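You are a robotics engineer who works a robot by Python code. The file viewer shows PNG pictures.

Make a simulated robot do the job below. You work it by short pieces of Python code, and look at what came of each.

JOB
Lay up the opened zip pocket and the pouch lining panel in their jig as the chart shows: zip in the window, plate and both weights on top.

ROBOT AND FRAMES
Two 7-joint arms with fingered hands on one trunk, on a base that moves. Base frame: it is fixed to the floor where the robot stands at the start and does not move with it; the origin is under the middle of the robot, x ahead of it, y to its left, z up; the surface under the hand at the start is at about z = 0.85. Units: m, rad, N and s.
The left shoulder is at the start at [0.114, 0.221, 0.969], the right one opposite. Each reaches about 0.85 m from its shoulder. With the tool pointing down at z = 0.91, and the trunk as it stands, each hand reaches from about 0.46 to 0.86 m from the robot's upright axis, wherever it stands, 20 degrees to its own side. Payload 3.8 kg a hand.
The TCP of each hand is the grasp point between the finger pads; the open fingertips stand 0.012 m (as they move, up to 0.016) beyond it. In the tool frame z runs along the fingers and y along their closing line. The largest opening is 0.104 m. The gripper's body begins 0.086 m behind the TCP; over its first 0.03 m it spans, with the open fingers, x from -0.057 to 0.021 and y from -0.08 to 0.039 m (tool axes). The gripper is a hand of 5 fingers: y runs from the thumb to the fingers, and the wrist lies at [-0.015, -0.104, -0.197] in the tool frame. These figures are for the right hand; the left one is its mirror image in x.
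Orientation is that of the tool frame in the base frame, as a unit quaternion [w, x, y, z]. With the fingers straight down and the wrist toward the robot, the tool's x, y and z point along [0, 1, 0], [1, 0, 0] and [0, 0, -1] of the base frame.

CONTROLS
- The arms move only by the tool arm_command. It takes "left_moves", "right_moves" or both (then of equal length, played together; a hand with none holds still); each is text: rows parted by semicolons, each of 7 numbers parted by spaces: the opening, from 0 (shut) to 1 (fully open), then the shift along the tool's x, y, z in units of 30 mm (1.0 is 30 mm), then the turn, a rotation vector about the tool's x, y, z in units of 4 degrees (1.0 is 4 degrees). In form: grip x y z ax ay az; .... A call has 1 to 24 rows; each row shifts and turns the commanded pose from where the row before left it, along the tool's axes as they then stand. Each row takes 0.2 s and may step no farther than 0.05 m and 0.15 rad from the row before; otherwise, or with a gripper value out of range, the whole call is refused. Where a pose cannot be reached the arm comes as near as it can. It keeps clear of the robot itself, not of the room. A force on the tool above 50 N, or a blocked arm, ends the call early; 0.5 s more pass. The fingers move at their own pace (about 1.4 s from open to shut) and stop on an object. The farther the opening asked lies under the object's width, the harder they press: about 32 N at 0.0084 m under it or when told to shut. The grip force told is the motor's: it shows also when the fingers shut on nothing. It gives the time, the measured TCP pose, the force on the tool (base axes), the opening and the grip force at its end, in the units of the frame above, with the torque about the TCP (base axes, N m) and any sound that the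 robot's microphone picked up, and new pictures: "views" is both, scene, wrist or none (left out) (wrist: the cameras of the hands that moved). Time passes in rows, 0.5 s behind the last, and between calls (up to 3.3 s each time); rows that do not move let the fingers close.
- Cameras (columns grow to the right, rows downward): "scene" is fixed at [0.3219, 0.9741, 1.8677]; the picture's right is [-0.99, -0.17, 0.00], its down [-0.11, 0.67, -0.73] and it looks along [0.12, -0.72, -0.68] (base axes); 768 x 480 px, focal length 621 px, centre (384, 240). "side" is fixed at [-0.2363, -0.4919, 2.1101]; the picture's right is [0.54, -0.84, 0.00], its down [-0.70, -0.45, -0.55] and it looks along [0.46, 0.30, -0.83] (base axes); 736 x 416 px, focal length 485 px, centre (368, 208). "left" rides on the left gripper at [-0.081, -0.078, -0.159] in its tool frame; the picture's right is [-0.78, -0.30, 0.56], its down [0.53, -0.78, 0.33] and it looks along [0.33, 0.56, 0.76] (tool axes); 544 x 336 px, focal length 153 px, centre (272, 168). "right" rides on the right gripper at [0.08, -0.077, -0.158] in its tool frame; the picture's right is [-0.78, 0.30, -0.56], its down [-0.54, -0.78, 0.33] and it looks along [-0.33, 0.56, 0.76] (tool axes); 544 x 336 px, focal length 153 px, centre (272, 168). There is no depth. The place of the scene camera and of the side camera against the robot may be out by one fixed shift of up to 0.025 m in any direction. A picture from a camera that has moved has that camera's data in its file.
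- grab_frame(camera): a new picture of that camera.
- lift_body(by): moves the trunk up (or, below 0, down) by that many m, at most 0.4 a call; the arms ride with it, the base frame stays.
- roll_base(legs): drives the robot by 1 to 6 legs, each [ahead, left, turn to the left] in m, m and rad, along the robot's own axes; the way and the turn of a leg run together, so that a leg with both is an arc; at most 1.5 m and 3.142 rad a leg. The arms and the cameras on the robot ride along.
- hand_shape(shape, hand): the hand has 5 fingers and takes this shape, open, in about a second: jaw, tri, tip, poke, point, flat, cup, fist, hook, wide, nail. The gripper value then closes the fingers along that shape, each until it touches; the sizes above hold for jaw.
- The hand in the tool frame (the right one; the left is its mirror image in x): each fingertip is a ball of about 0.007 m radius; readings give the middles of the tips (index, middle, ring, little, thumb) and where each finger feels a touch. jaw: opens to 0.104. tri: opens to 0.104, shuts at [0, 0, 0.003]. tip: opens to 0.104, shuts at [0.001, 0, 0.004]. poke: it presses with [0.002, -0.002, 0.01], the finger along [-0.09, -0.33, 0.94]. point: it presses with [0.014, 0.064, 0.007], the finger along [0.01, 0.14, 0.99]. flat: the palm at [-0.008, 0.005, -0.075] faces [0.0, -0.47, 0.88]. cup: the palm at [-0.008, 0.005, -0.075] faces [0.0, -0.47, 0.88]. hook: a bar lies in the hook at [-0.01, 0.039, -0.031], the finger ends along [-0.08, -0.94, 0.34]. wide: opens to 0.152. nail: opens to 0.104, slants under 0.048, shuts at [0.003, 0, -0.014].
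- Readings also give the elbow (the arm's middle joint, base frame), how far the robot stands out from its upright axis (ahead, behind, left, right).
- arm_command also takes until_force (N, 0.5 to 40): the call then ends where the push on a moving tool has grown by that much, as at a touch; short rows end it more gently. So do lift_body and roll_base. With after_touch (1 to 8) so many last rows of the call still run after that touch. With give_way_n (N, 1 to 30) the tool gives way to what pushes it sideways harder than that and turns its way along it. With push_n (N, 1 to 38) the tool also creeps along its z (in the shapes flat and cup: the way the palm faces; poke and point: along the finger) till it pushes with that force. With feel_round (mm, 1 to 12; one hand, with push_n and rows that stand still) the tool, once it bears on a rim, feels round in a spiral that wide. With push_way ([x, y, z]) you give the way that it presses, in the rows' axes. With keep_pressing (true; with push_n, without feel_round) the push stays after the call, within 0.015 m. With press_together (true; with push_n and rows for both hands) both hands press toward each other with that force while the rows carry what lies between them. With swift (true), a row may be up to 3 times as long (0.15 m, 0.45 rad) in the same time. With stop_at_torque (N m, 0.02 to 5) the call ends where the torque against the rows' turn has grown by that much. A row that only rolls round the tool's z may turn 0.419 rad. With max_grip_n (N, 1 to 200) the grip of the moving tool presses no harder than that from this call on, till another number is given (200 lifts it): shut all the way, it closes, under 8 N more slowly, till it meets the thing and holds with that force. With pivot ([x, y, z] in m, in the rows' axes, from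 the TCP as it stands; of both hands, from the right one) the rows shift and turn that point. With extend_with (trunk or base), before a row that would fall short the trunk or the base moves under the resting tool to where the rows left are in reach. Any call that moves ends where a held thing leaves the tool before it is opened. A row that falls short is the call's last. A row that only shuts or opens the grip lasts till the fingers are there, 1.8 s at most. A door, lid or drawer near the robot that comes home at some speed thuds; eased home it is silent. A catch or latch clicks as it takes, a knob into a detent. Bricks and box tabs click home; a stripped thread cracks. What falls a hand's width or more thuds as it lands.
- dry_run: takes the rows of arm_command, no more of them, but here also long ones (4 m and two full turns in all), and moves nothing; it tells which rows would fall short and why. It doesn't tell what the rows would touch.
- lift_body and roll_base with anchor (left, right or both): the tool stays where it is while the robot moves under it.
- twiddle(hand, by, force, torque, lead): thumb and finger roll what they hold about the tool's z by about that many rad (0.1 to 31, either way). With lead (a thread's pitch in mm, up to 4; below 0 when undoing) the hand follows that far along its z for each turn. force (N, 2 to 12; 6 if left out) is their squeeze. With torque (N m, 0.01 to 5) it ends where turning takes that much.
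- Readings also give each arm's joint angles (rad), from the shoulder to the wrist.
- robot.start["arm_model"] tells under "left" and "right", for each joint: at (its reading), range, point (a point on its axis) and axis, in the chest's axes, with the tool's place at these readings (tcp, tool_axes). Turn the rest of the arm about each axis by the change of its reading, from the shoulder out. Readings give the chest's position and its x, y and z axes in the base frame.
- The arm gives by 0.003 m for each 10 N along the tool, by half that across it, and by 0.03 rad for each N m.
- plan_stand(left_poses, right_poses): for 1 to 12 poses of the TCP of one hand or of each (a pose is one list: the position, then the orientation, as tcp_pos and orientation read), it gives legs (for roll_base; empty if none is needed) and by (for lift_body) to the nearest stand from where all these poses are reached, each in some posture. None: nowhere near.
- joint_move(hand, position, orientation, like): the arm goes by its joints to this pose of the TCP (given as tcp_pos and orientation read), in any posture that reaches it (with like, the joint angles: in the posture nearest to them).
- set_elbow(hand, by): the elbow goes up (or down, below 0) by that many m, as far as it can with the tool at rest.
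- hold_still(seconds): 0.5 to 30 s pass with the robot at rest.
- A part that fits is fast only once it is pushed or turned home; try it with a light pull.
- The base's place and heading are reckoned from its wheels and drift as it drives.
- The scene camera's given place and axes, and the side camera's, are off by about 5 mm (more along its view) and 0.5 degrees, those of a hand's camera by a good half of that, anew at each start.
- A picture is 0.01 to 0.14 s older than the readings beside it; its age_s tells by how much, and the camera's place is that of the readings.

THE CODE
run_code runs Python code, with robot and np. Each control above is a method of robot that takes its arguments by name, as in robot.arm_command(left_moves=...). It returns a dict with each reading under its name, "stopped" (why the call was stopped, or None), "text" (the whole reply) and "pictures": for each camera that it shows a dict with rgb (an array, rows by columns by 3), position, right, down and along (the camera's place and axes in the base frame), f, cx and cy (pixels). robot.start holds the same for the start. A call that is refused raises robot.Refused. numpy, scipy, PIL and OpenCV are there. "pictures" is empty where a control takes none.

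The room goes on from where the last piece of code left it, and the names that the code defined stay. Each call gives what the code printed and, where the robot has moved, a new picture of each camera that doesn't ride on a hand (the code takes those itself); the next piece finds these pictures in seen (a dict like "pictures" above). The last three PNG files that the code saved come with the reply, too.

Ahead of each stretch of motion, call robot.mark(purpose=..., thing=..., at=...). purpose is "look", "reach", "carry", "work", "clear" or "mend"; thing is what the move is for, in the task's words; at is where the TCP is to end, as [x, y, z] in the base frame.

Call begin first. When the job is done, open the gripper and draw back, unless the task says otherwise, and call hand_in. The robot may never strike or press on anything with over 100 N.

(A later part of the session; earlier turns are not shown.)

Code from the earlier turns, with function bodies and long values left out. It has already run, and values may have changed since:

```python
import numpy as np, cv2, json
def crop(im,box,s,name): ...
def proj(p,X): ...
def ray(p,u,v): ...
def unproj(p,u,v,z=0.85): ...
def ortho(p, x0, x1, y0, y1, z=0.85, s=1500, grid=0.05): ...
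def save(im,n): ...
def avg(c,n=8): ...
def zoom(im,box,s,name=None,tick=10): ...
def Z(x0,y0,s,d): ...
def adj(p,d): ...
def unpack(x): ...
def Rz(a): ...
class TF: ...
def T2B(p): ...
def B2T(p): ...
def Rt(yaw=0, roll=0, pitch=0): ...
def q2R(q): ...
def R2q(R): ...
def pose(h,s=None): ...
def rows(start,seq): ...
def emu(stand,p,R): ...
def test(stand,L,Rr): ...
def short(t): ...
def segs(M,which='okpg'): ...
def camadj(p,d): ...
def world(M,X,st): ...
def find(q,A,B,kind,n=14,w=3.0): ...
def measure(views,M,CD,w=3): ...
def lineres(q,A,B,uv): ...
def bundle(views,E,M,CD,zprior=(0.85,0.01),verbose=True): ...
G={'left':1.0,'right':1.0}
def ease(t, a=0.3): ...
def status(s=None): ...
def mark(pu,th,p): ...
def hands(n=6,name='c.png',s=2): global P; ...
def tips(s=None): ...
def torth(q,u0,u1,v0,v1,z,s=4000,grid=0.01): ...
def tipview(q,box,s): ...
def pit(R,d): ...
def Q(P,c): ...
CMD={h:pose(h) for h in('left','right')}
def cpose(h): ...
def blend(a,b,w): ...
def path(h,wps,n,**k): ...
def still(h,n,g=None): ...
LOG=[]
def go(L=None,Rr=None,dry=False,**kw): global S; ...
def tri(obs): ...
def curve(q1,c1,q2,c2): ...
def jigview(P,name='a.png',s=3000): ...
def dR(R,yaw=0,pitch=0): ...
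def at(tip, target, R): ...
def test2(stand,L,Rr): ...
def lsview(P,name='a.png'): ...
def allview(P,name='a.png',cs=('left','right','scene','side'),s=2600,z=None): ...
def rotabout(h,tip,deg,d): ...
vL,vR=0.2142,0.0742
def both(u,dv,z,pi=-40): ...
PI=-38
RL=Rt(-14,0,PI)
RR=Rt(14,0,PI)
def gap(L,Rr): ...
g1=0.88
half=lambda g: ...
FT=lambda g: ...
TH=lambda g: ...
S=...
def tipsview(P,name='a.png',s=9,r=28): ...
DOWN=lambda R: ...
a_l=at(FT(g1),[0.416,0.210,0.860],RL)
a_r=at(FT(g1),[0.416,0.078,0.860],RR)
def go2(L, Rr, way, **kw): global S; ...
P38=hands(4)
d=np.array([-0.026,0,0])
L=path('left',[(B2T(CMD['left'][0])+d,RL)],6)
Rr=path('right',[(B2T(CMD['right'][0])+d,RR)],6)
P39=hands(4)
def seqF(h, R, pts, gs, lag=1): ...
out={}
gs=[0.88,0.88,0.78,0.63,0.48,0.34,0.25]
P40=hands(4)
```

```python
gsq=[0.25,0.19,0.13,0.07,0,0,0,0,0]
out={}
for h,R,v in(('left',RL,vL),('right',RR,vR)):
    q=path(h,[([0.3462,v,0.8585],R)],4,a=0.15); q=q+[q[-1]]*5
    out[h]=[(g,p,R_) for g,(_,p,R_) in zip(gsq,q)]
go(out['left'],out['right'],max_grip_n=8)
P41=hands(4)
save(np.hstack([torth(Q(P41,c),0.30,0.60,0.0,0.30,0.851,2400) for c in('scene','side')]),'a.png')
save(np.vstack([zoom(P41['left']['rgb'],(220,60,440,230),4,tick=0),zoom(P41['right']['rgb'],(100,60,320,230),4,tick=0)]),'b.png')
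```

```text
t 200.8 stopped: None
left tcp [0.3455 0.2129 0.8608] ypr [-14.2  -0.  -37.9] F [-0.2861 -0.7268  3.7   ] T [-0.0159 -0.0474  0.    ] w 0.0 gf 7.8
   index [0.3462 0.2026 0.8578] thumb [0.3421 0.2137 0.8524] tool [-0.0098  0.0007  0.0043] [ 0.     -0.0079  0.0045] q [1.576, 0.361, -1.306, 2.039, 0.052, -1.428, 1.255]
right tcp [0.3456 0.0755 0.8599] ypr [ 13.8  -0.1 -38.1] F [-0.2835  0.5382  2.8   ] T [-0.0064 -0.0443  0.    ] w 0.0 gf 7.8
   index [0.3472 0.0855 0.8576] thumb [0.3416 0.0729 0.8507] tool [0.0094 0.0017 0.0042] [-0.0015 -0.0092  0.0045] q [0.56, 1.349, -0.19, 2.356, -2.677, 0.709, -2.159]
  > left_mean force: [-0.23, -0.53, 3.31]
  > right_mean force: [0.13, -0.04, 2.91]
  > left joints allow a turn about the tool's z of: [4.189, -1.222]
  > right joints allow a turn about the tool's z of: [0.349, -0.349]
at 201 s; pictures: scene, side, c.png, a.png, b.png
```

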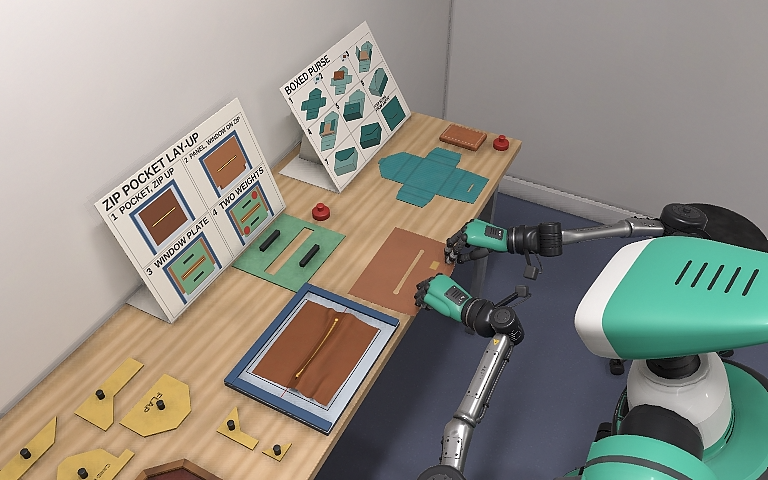

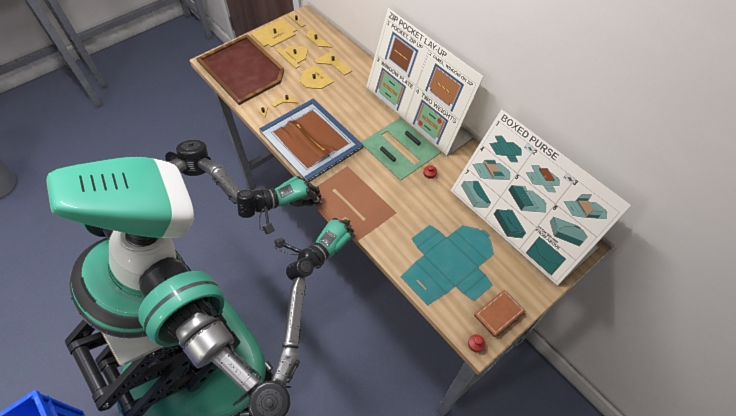

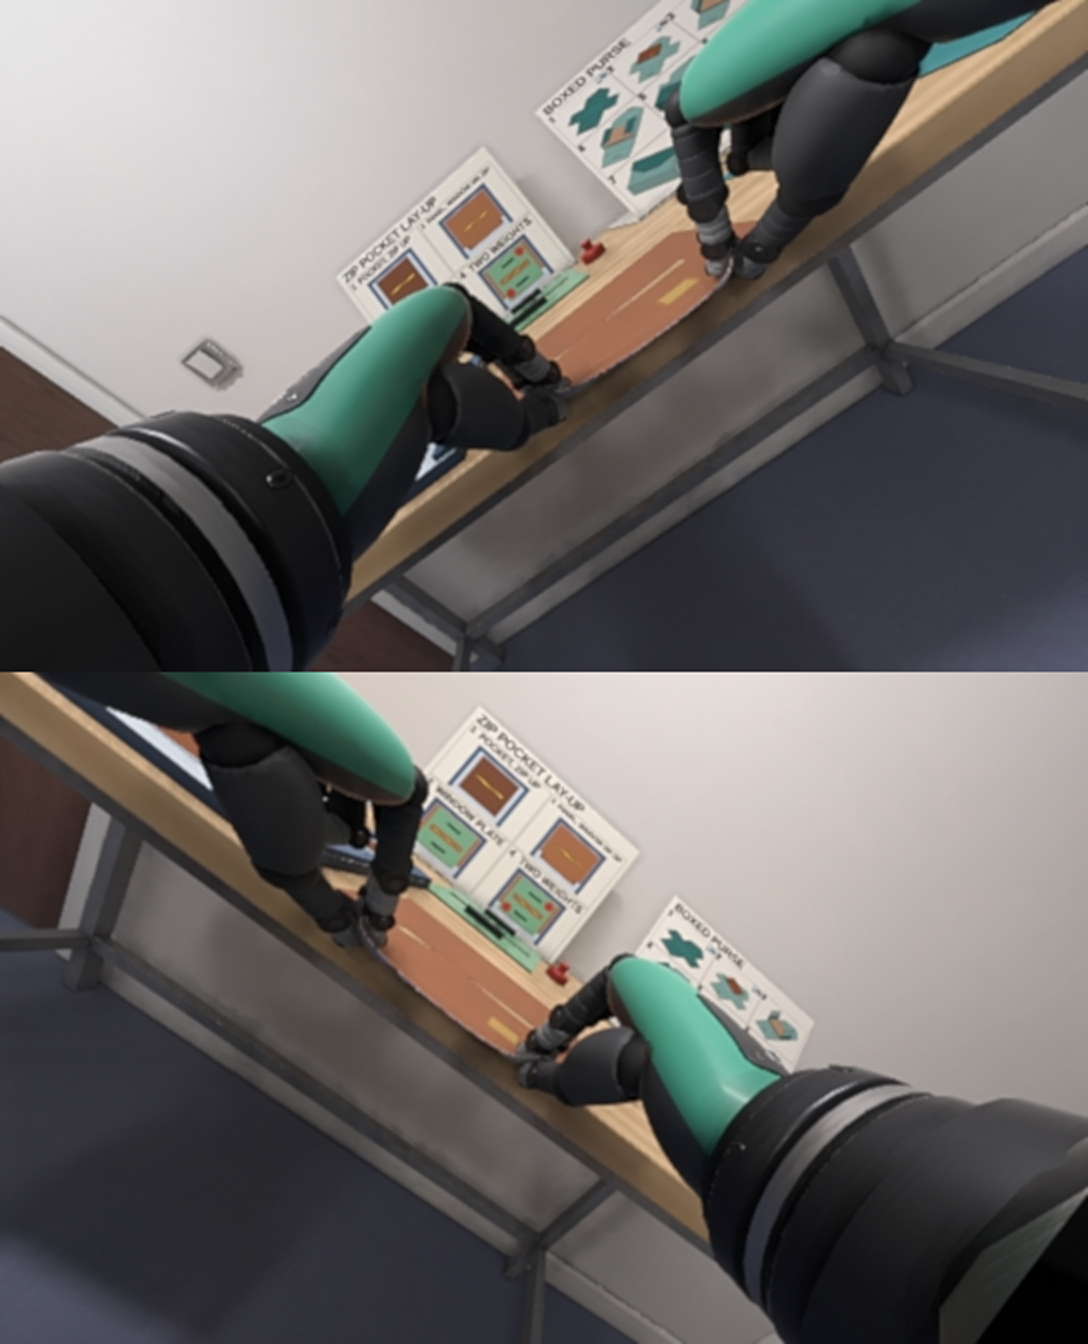

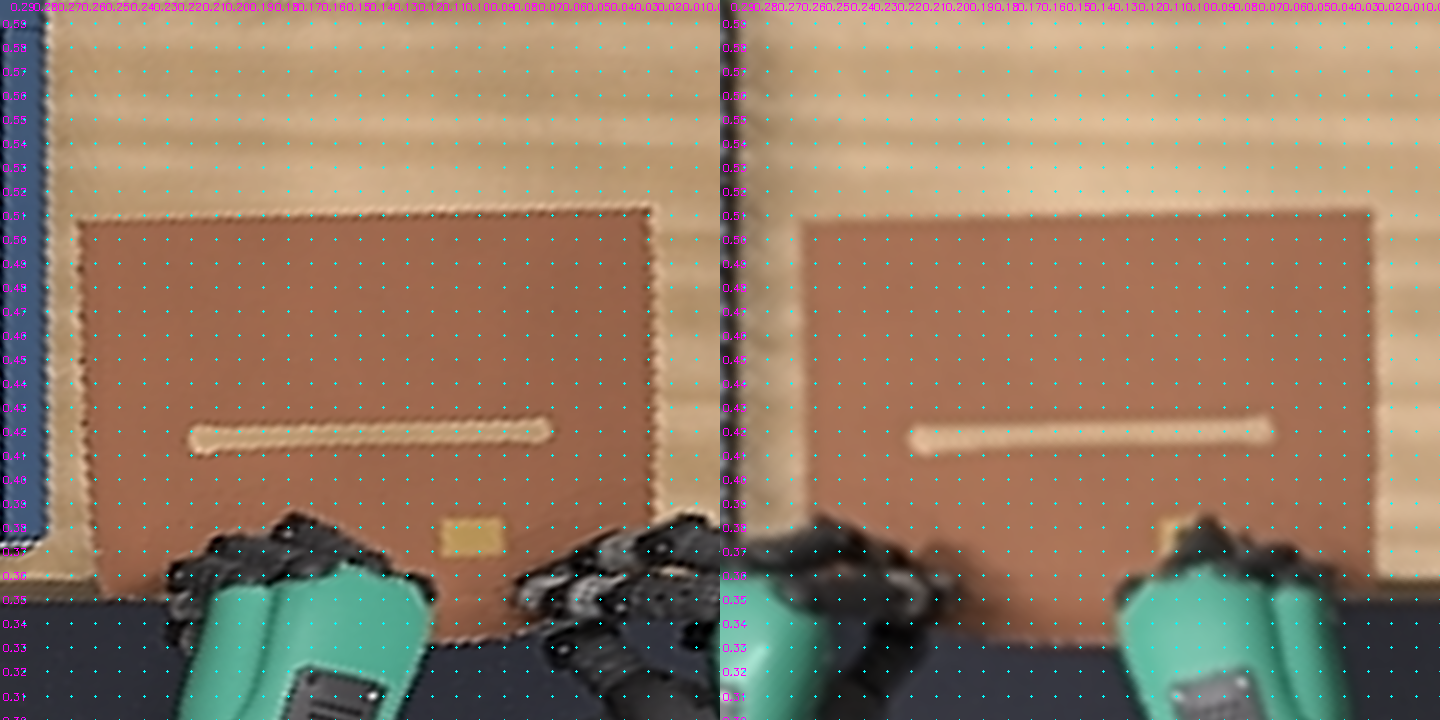

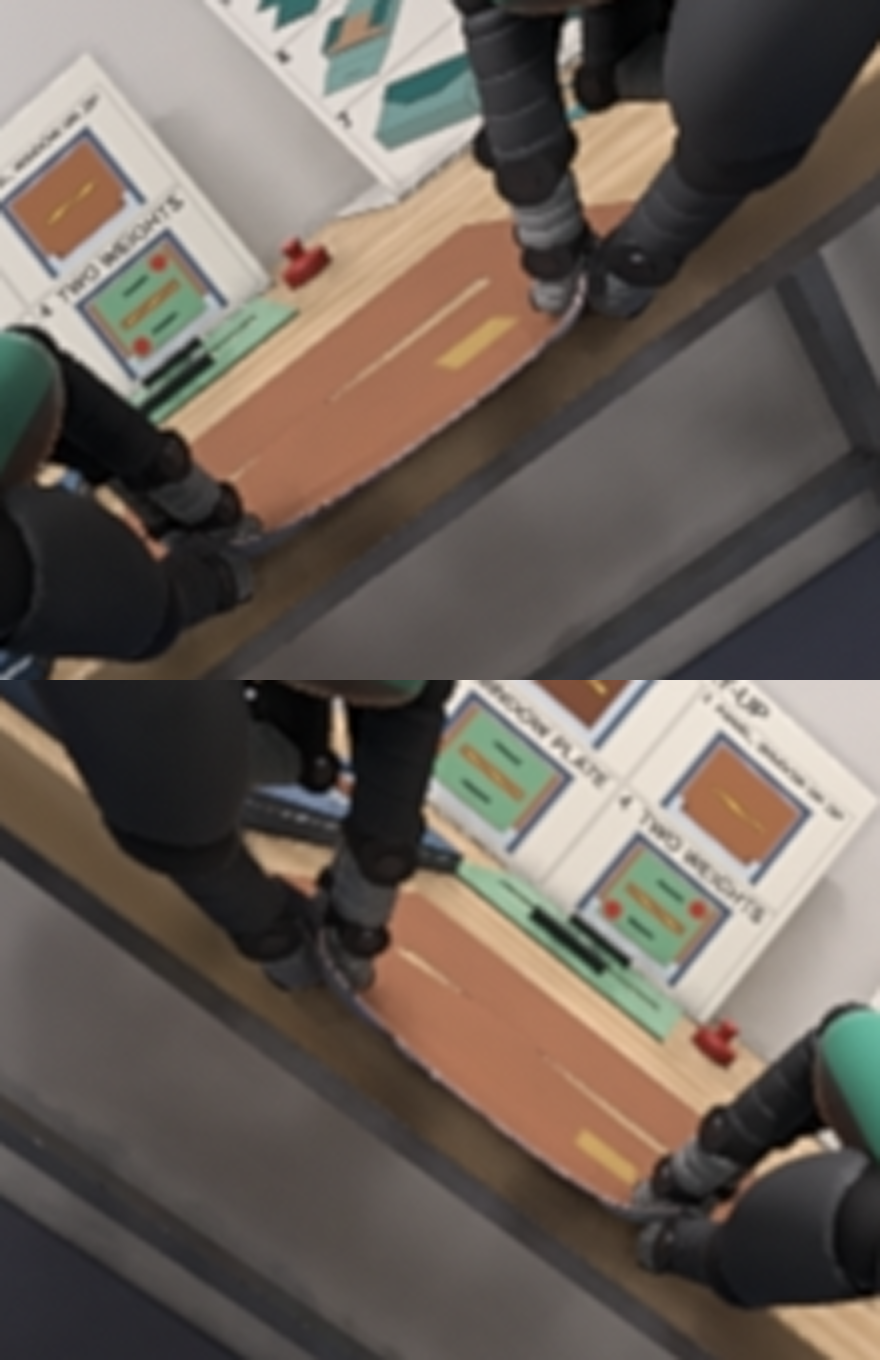

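```python
def two(pts,n,dv=0.0,sp=0.0015,du=(0,0),pi=PI,a=0.3,g=None,gspan=(0,1)):
    o=[]
    for h,v,sg,yw,d_ in(('left',vL,1,-14,du[0]),('right',vR,-1,14,du[1])):
        o.append(path(h,[([p[0]+d_,v+sg*sp+(p[2] if len(p)>2 else dv),p[1]],Rt(yw,0,p[3] if len(p)>3 else pi)) for p in pts],n,a=a,g=g,gspan=gspan))
    return o
L,Rr=two([(0.350,0.885),(0.366,0.93),(0.405,0.99),(0.465,1.055)],13)
go(L,Rr,dry=True)
mark('carry','pouch lining panel',[0.465,0.144,1.055])
go(L,Rr)
P42=hands(4)
save(np.hstack([zoom(P42['scene']['rgb'],(300,120,560,320),3,tick=0),zoom(P42['side']['rgb'],(230,80,490,280),3,tick=0)]),'a.png')
```

```text
left max step 0.0261
right max step 0.0261
every row is in reach
t 203.9 stopped: None
left tcp [0.4642 0.2146 1.0541] ypr [-14.1  -0.2 -37.7] F [-0.005  -2.5298  0.9   ] T [-0.0316  0.0001  0.    ] w 0.0 gf 8.2
   index [0.4655 0.2045 1.0519] thumb [0.4608 0.2154 1.0457] tool [-0.0095  0.0016  0.004 ] [ 0.     -0.0079  0.0045] q [1.944, 0.154, -1.033, 1.443, 0.456, -1.26, 0.88]
right tcp [0.4651 0.0718 1.0537] ypr [ 13.9  -0.  -37.8] F [-0.4048  3.1315  0.    ] T [ 0.0442 -0.038  -0.06  ] w 0.0 gf 7.6
   index [0.4666 0.0819 1.0514] thumb [0.4611 0.0693 1.0445] tool [0.0094 0.0017 0.0042] [-0.0015 -0.0092  0.0045] q [1.595, 0.82, -0.545, 1.735, -2.258, 1.129, -2.77]
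  > left joints allow a turn about the tool's z of: [1.745, -1.396]
  > right joints allow a turn about the tool's z of: [2.793, -0.175]
at 205 s; pictures: scene, side, c.png, a.png
```

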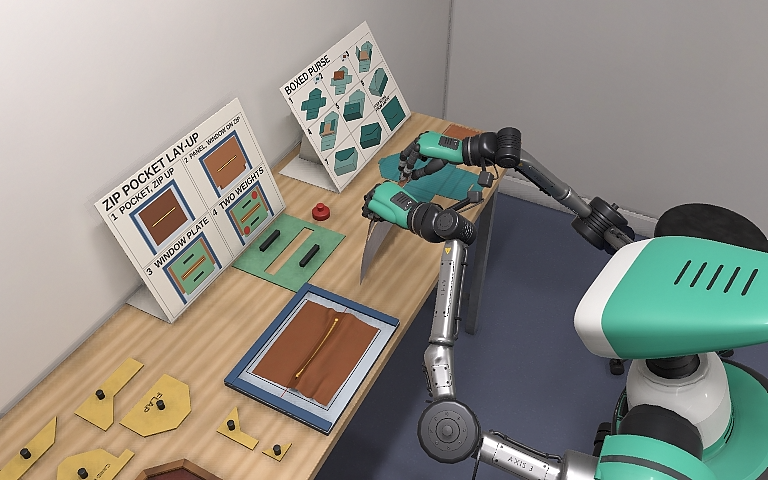

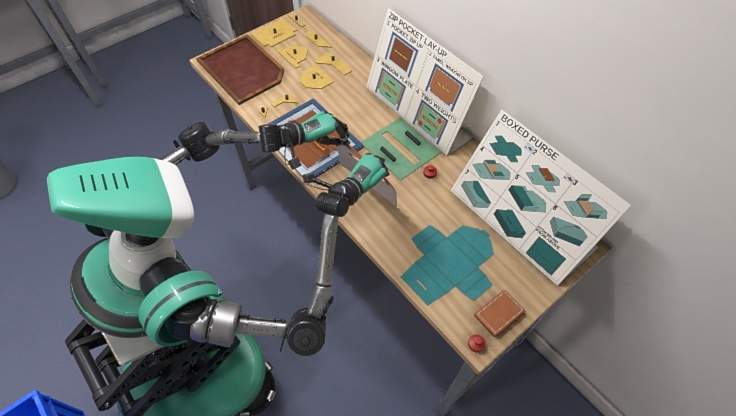

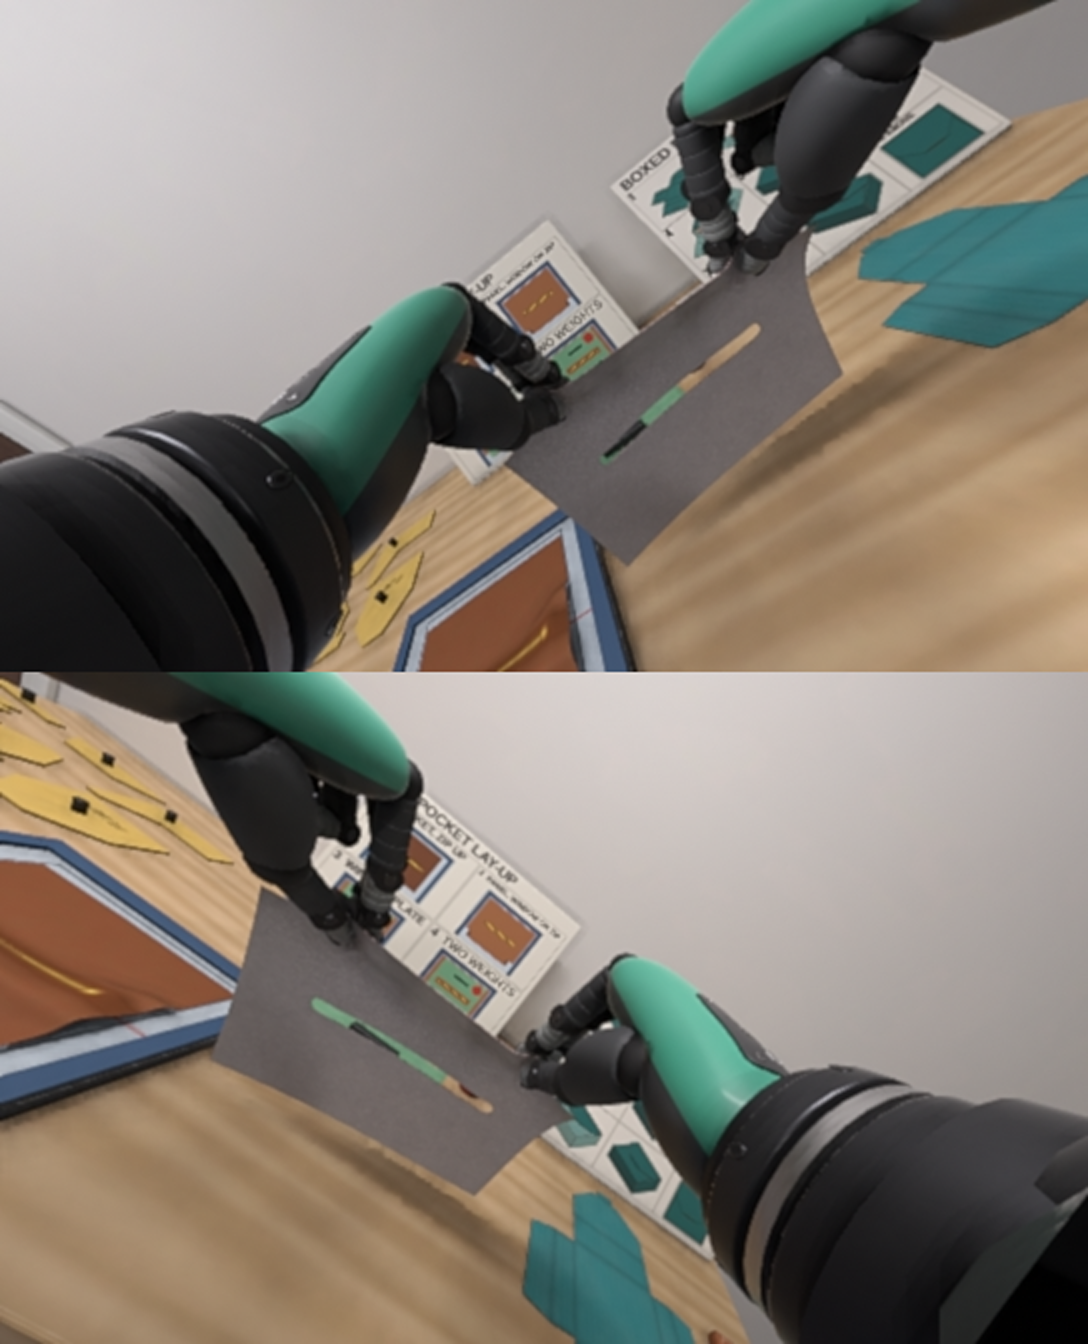

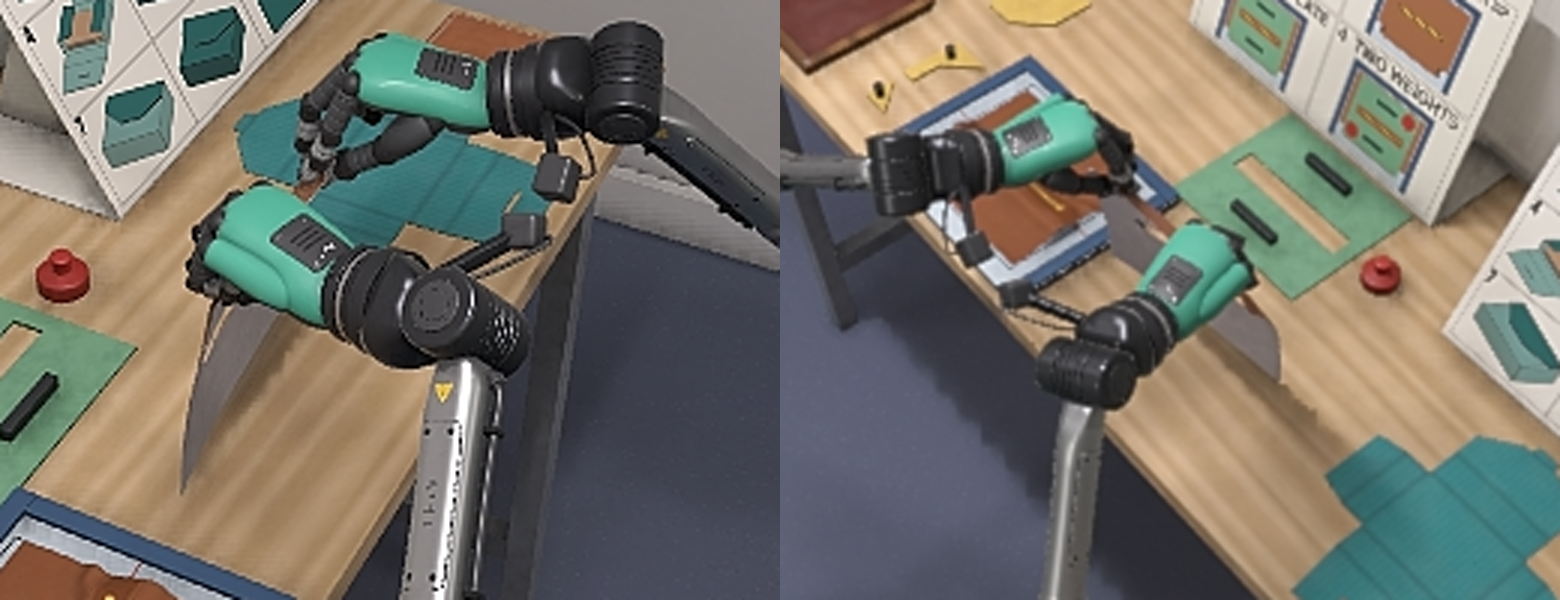

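```python
ql,qr,qs,qd=[Q(P42,c) for c in('left','right','scene','side')]
print('BL',tri([(ql,(313.5,282.5)),(qr,(107,193)),(qs,(360.7,285))]),tri([(ql,(313.5,282.5)),(qs,(360.7,285))]))
print('BR',tri([(ql,(421.5,187.5)),(qr,(237.5,261)),(qd,(397,207.7))]),tri([(qr,(237.5,261)),(qd,(397,207.7))]))
print('WL',tri([(ql,(301,231)),(qr,(156,164.5))]),'WR',tri([(ql,(380,163)),(qr,(246,219))]))
a=zoom(P42['left']['rgb'],(240,100,440,300),4); b=zoom(P42['right']['rgb'],(90,90,290,290),4)
save(np.hstack([a,b]),'a.png')
```

```text
BL (array([0.4782, 0.2601, 0.8867]), 0.0008) (array([0.4781, 0.2603, 0.887 ]), 0.0007)
BR (array([0.5074, 0.0239, 0.8889]), 0.0005) (array([0.5075, 0.0239, 0.8891]), 0.0004)
WL (array([0.4762, 0.2176, 0.9824]), 0.0013) WR (array([0.4938, 0.068 , 0.9835]), 0.0007)
at 205 s; pictures: a.png
```

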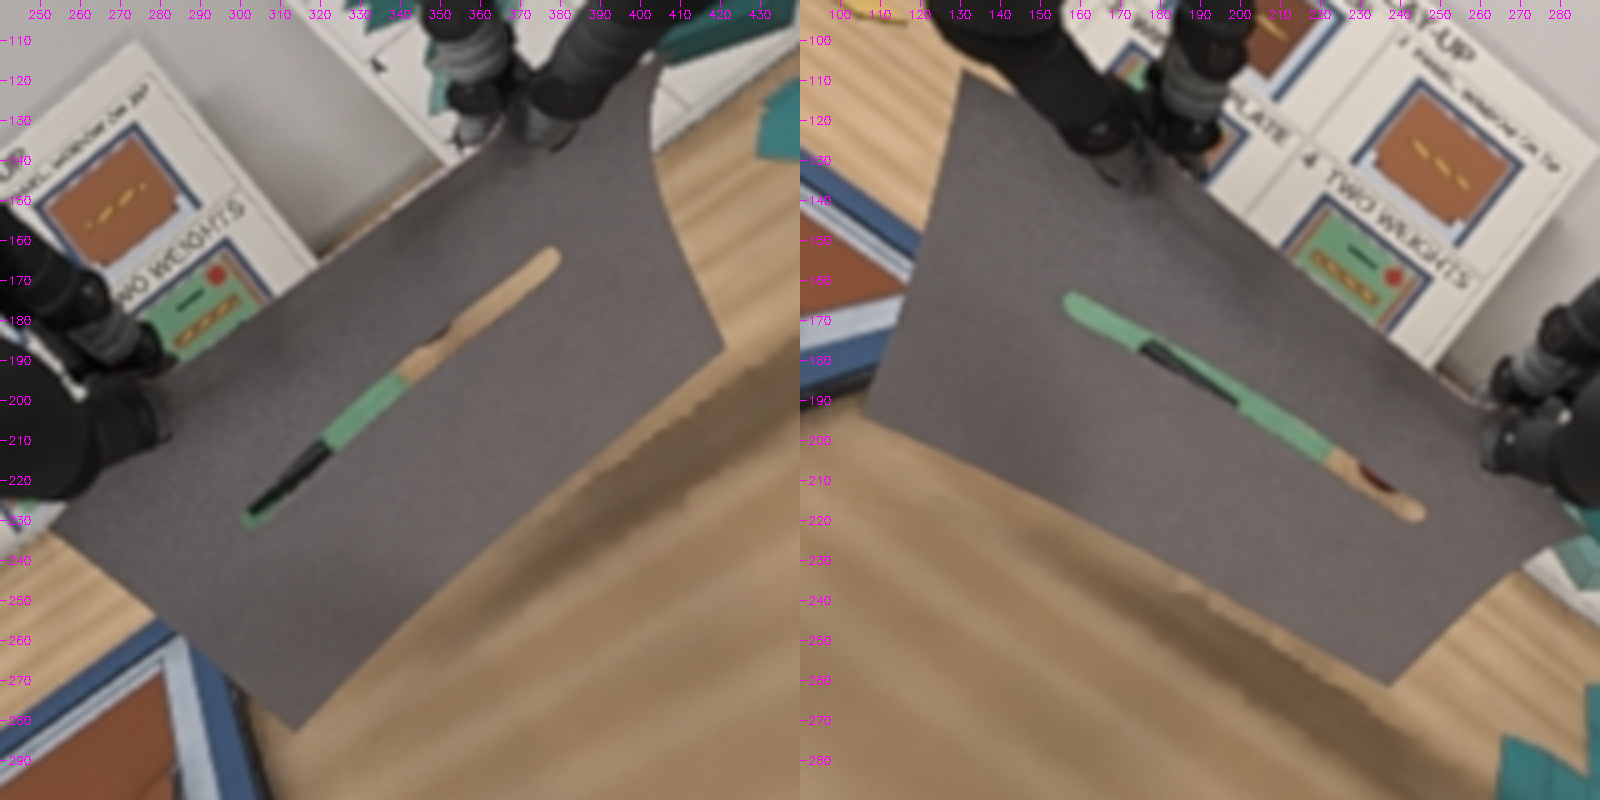

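```python
L,Rr=two([(0.49,1.06,0.06),(0.535,1.058,0.21),(0.556,1.048,0.290)],15,sp=0.0003,du=(0.002,-0.002),a=0.4)
go(L,Rr,dry=True)
print(short(robot.dry_run(**{k:rows(CMD[h],[q[-1]]+[(0,T2B([u+d_,v,z]),q[-1][2]) for u,z in((0.545,1.025),(0.505,1.005),(0.448,0.947),(0.414,0.884),(0.35,0.89))]) for k,h,q,v,d_ in(('left_moves','left',L,vL+.29,.002),('right_moves','right',Rr,vR+.29,-.002))})['text']))
```

```text
left max step 0.034
right max step 0.034
every row is in reach
every row is in reach
at 205 s; pictures: scene, side
```

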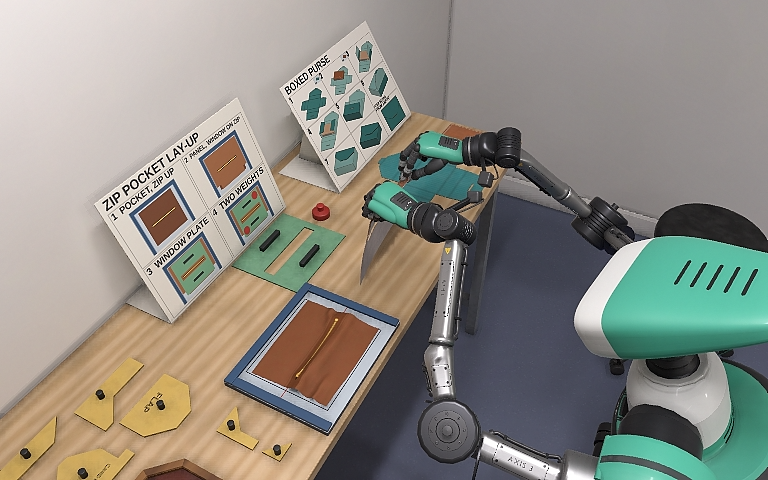

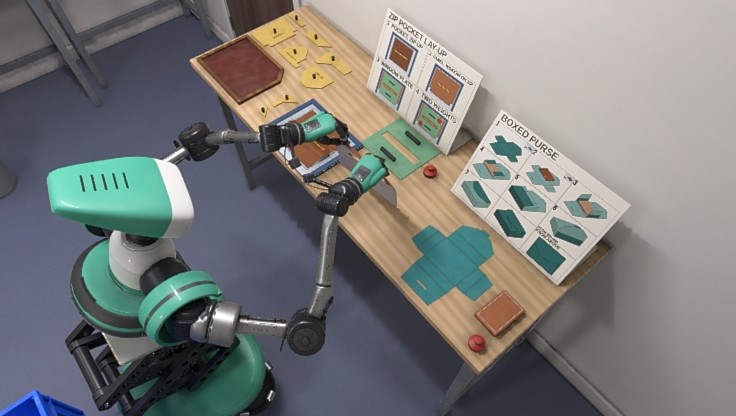

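```python
mark('carry','pouch lining panel',[0.556,0.434,1.048])
go(L,Rr)
P43=hands(4)
save(np.hstack([zoom(P43['scene']['rgb'],(190,200,450,420),3),zoom(P43['side']['rgb'],(190,20,450,240),3)]),'a.png')
```

```text
t 208.3 stopped: None
left tcp [0.5577 0.5041 1.0489] ypr [-13.7   0.2 -38. ] F [-0.3829 -1.7069  0.6   ] T [0.0285 0.0094 0.    ] w 0.0 gf 7.9
   index [0.5592 0.494  1.0464] thumb [0.5544 0.5049 1.0405] tool [-0.0094  0.0015  0.0043] [ 0.     -0.0079  0.0045] q [1.836, 0.642, -0.831, 1.3, 0.911, -0.909, 0.29]
right tcp [0.5535 0.3647 1.0485] ypr [ 13.8   0.  -37.8] F [0.32   1.8967 0.3   ] T [ 0.0063 -0.019  -0.02  ] w 0.0 gf 7.7
   index [0.5551 0.3747 1.0462] thumb [0.5495 0.3621 1.0393] tool [0.0094 0.0017 0.0042] [-0.0015 -0.0092  0.0045] q [2.108, 0.119, -1.251, 1.033, -2.489, 0.932, -2.3]
  > left joints allow a turn about the tool's z of: [1.047, -1.745]
  > right joints allow a turn about the tool's z of: [0.873, -0.349]
at 208 s; pictures: scene, side, c.png, a.png
```

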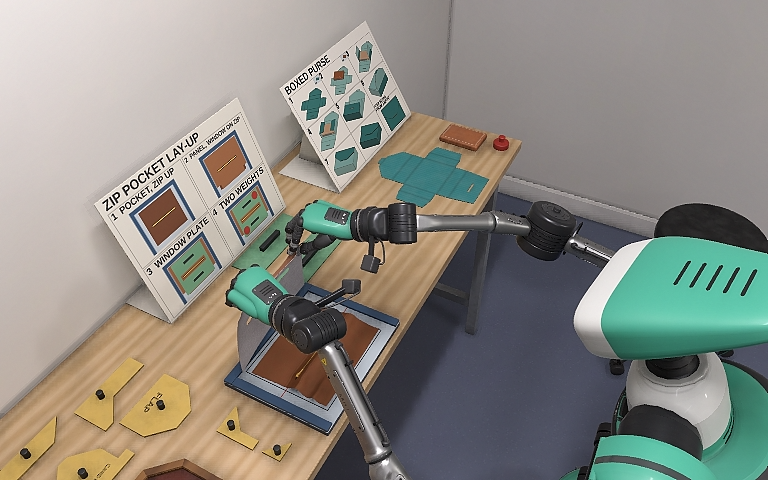

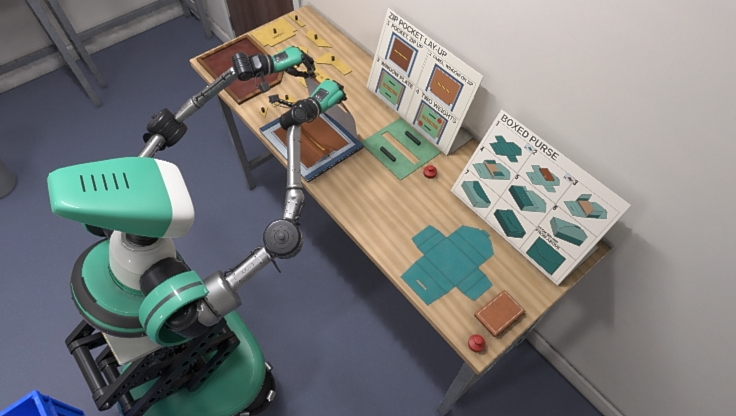

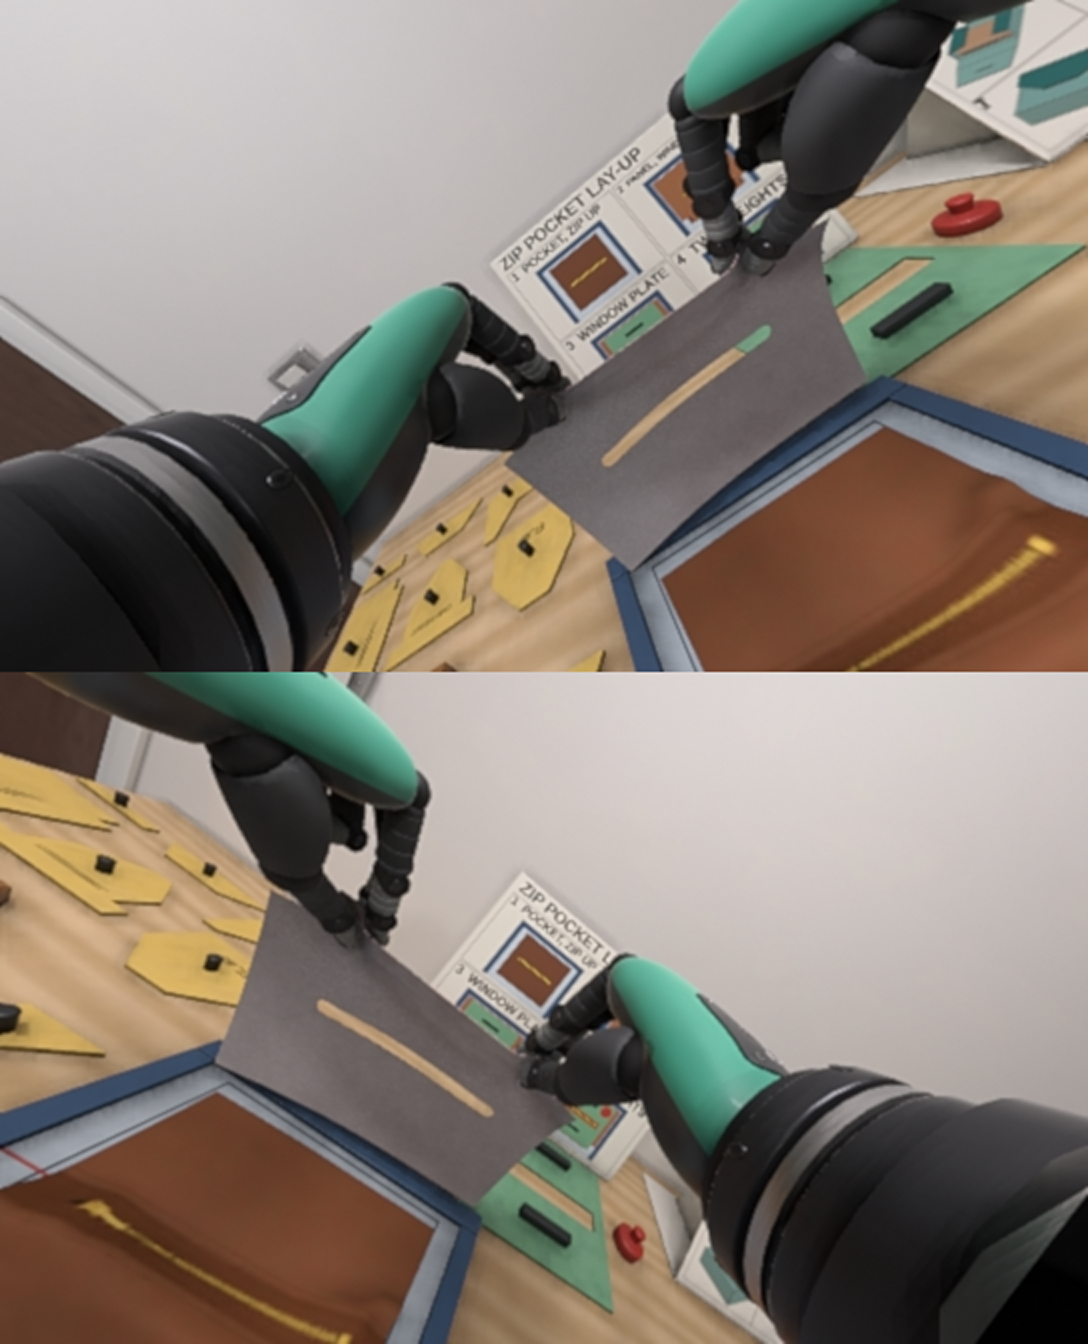

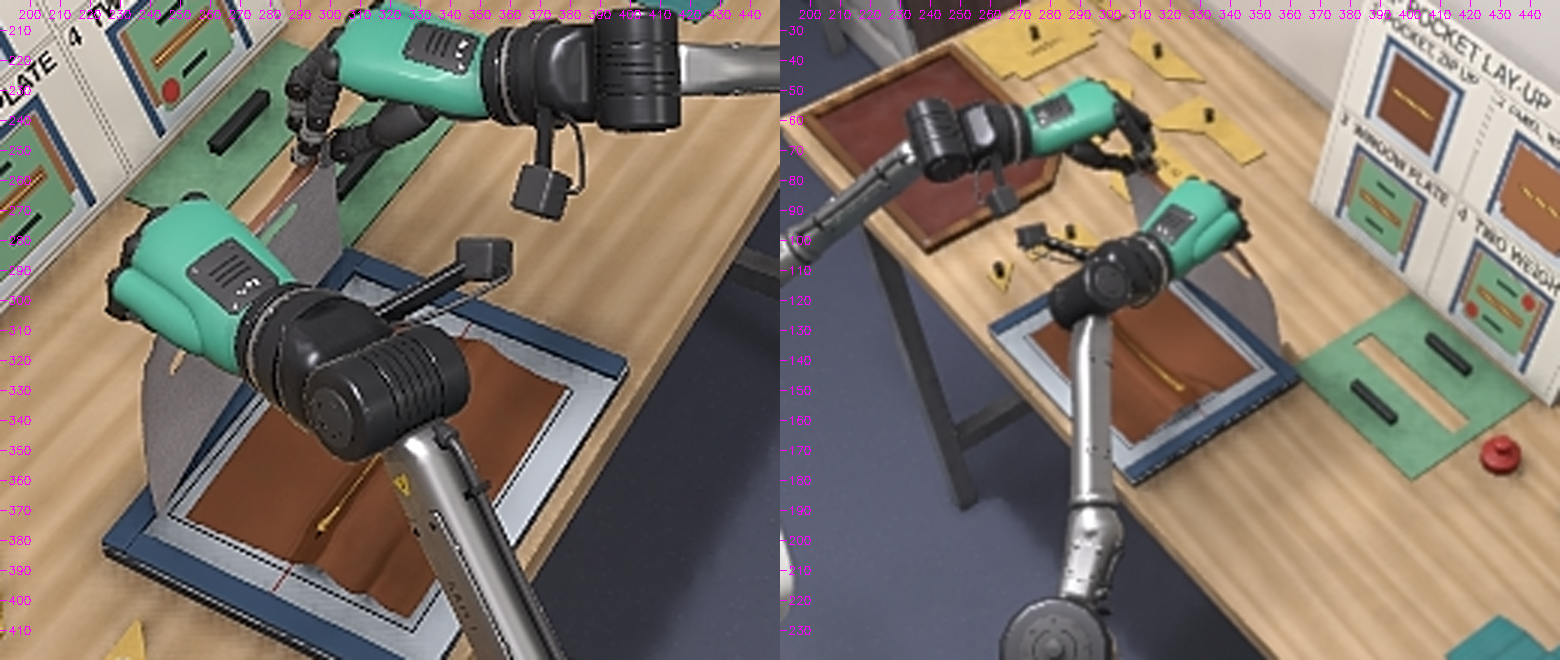

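```python
ql,qr,qs,qd=[Q(P43,c) for c in('left','right','scene','side')]
print('BL',tri([(ql,(316,285)),(qr,(107.5,195)),(qs,(243.3,372))]))
print('BR',tri([(ql,(433.5,190.5)),(qr,(239,266.5)),(qd,(356.5,137))]))
allview(P43)
```

```text
BL (array([0.5667, 0.5489, 0.881 ]), 0.0007)
BR (array([0.584 , 0.3149, 0.8903]), 0.0038)
at 208 s; pictures: a.png
```

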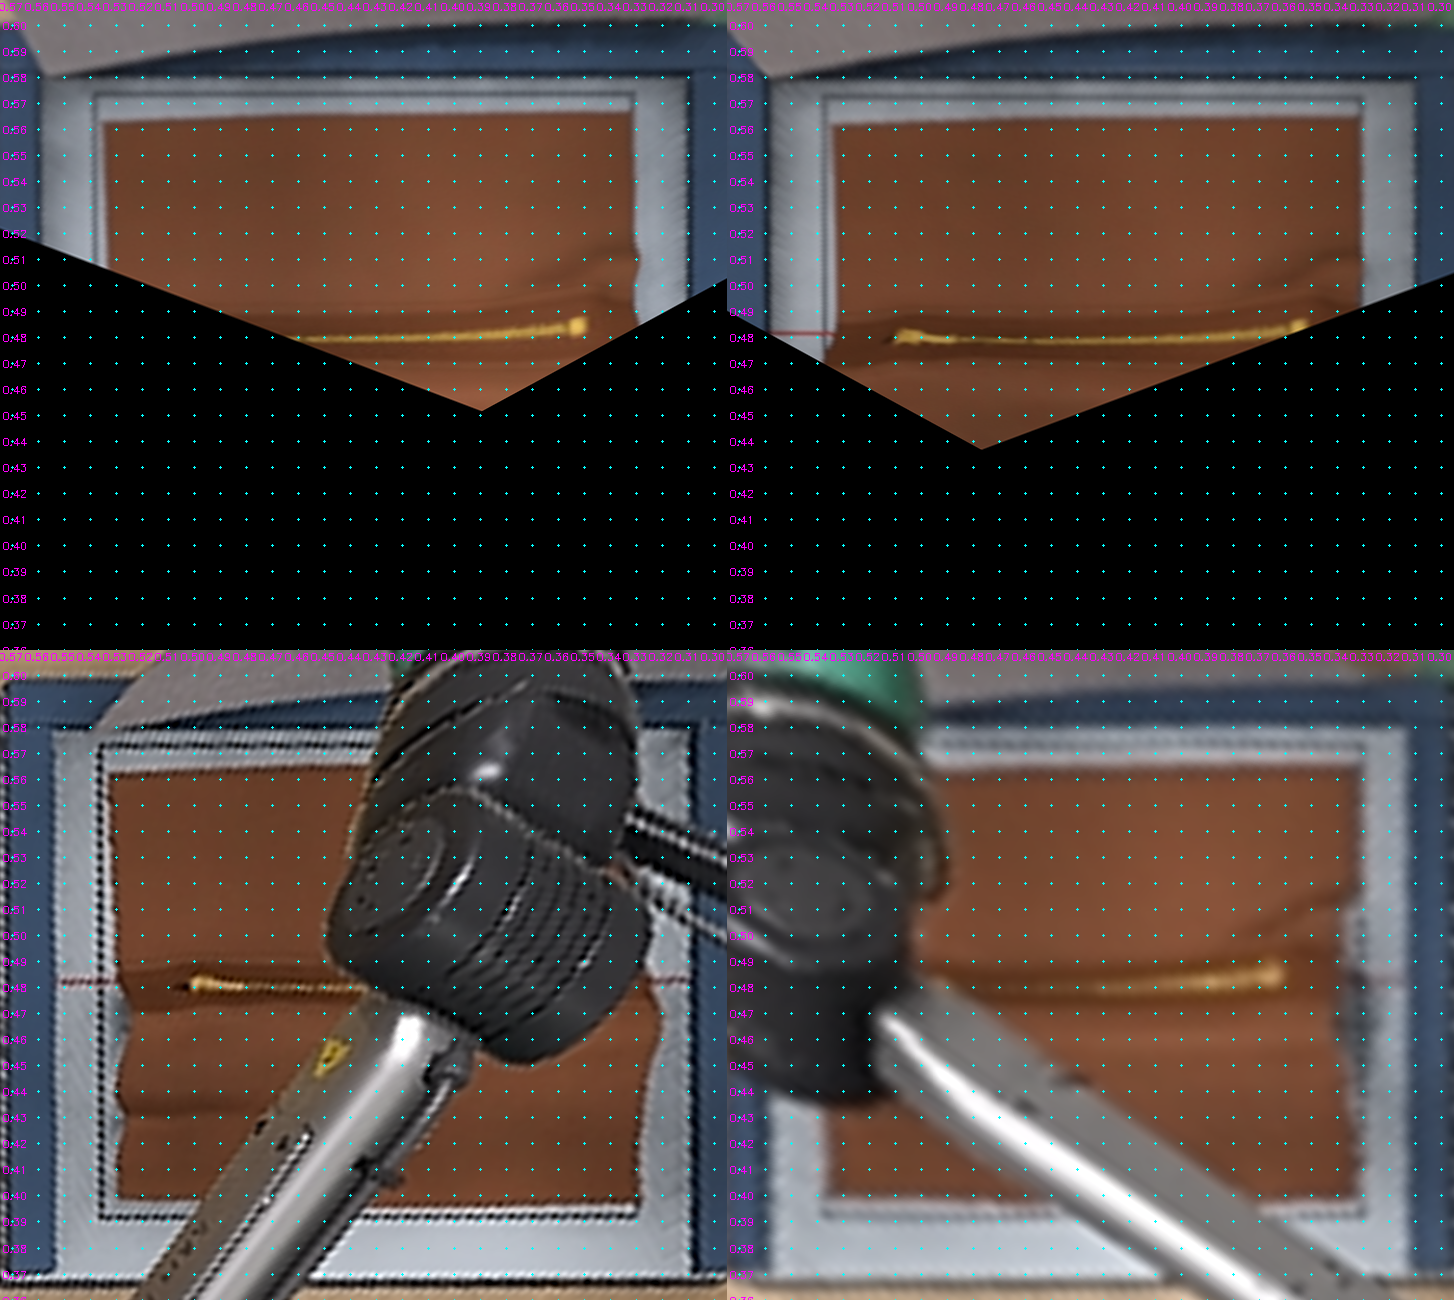

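```python
L,Rr=two([(0.552,1.033),(0.531,1.024),(0.495,1.001),(0.464,0.972),(0.441,0.936),(0.425,0.895)],16,dv=0.2905,sp=0.0,du=(0.002,-0.002),a=0.25)
go(L,Rr,dry=True)
mark('carry','pouch lining panel',[0.425,0.4347,0.895])
go(L,Rr)
P44=hands(6)
allview(P44,z=0.867)
```

```text
left max step 0.0177
right max step 0.0177
every row is in reach
t 211.8 stopped: None
left tcp [0.4274 0.5042 0.8953] ypr [-13.7   0.2 -38. ] F [ 0.662  -1.0449 -0.3   ] T [-0.0411  0.0285  0.01  ] w 0.0 gf 7.9
   index [0.4289 0.4942 0.8928] thumb [0.424  0.505  0.8869] tool [-0.0094  0.0015  0.0043] [ 0.     -0.0079  0.0045] q [1.302, 1.121, -0.785, 2.058, 0.592, -0.782, 0.815]
right tcp [0.4225 0.3649 0.8942] ypr [ 13.8   0.  -37.8] F [-0.5344  1.6138 -0.1   ] T [ 0.    0.   -0.02] w 0.0 gf 7.8
   index [0.4241 0.375  0.8919] thumb [0.4185 0.3624 0.885 ] tool [0.0094 0.0017 0.0042] [-0.0015 -0.0092  0.0045] q [1.897, 0.424, -1.475, 1.822, -2.848, 1.199, -1.772]
  > left joints allow a turn about the tool's z of: [3.491, -1.571]
  > right joints allow a turn about the tool's z of: [5.76, -0.873]
at 212 s; pictures: scene, side, c.png, a.png
```

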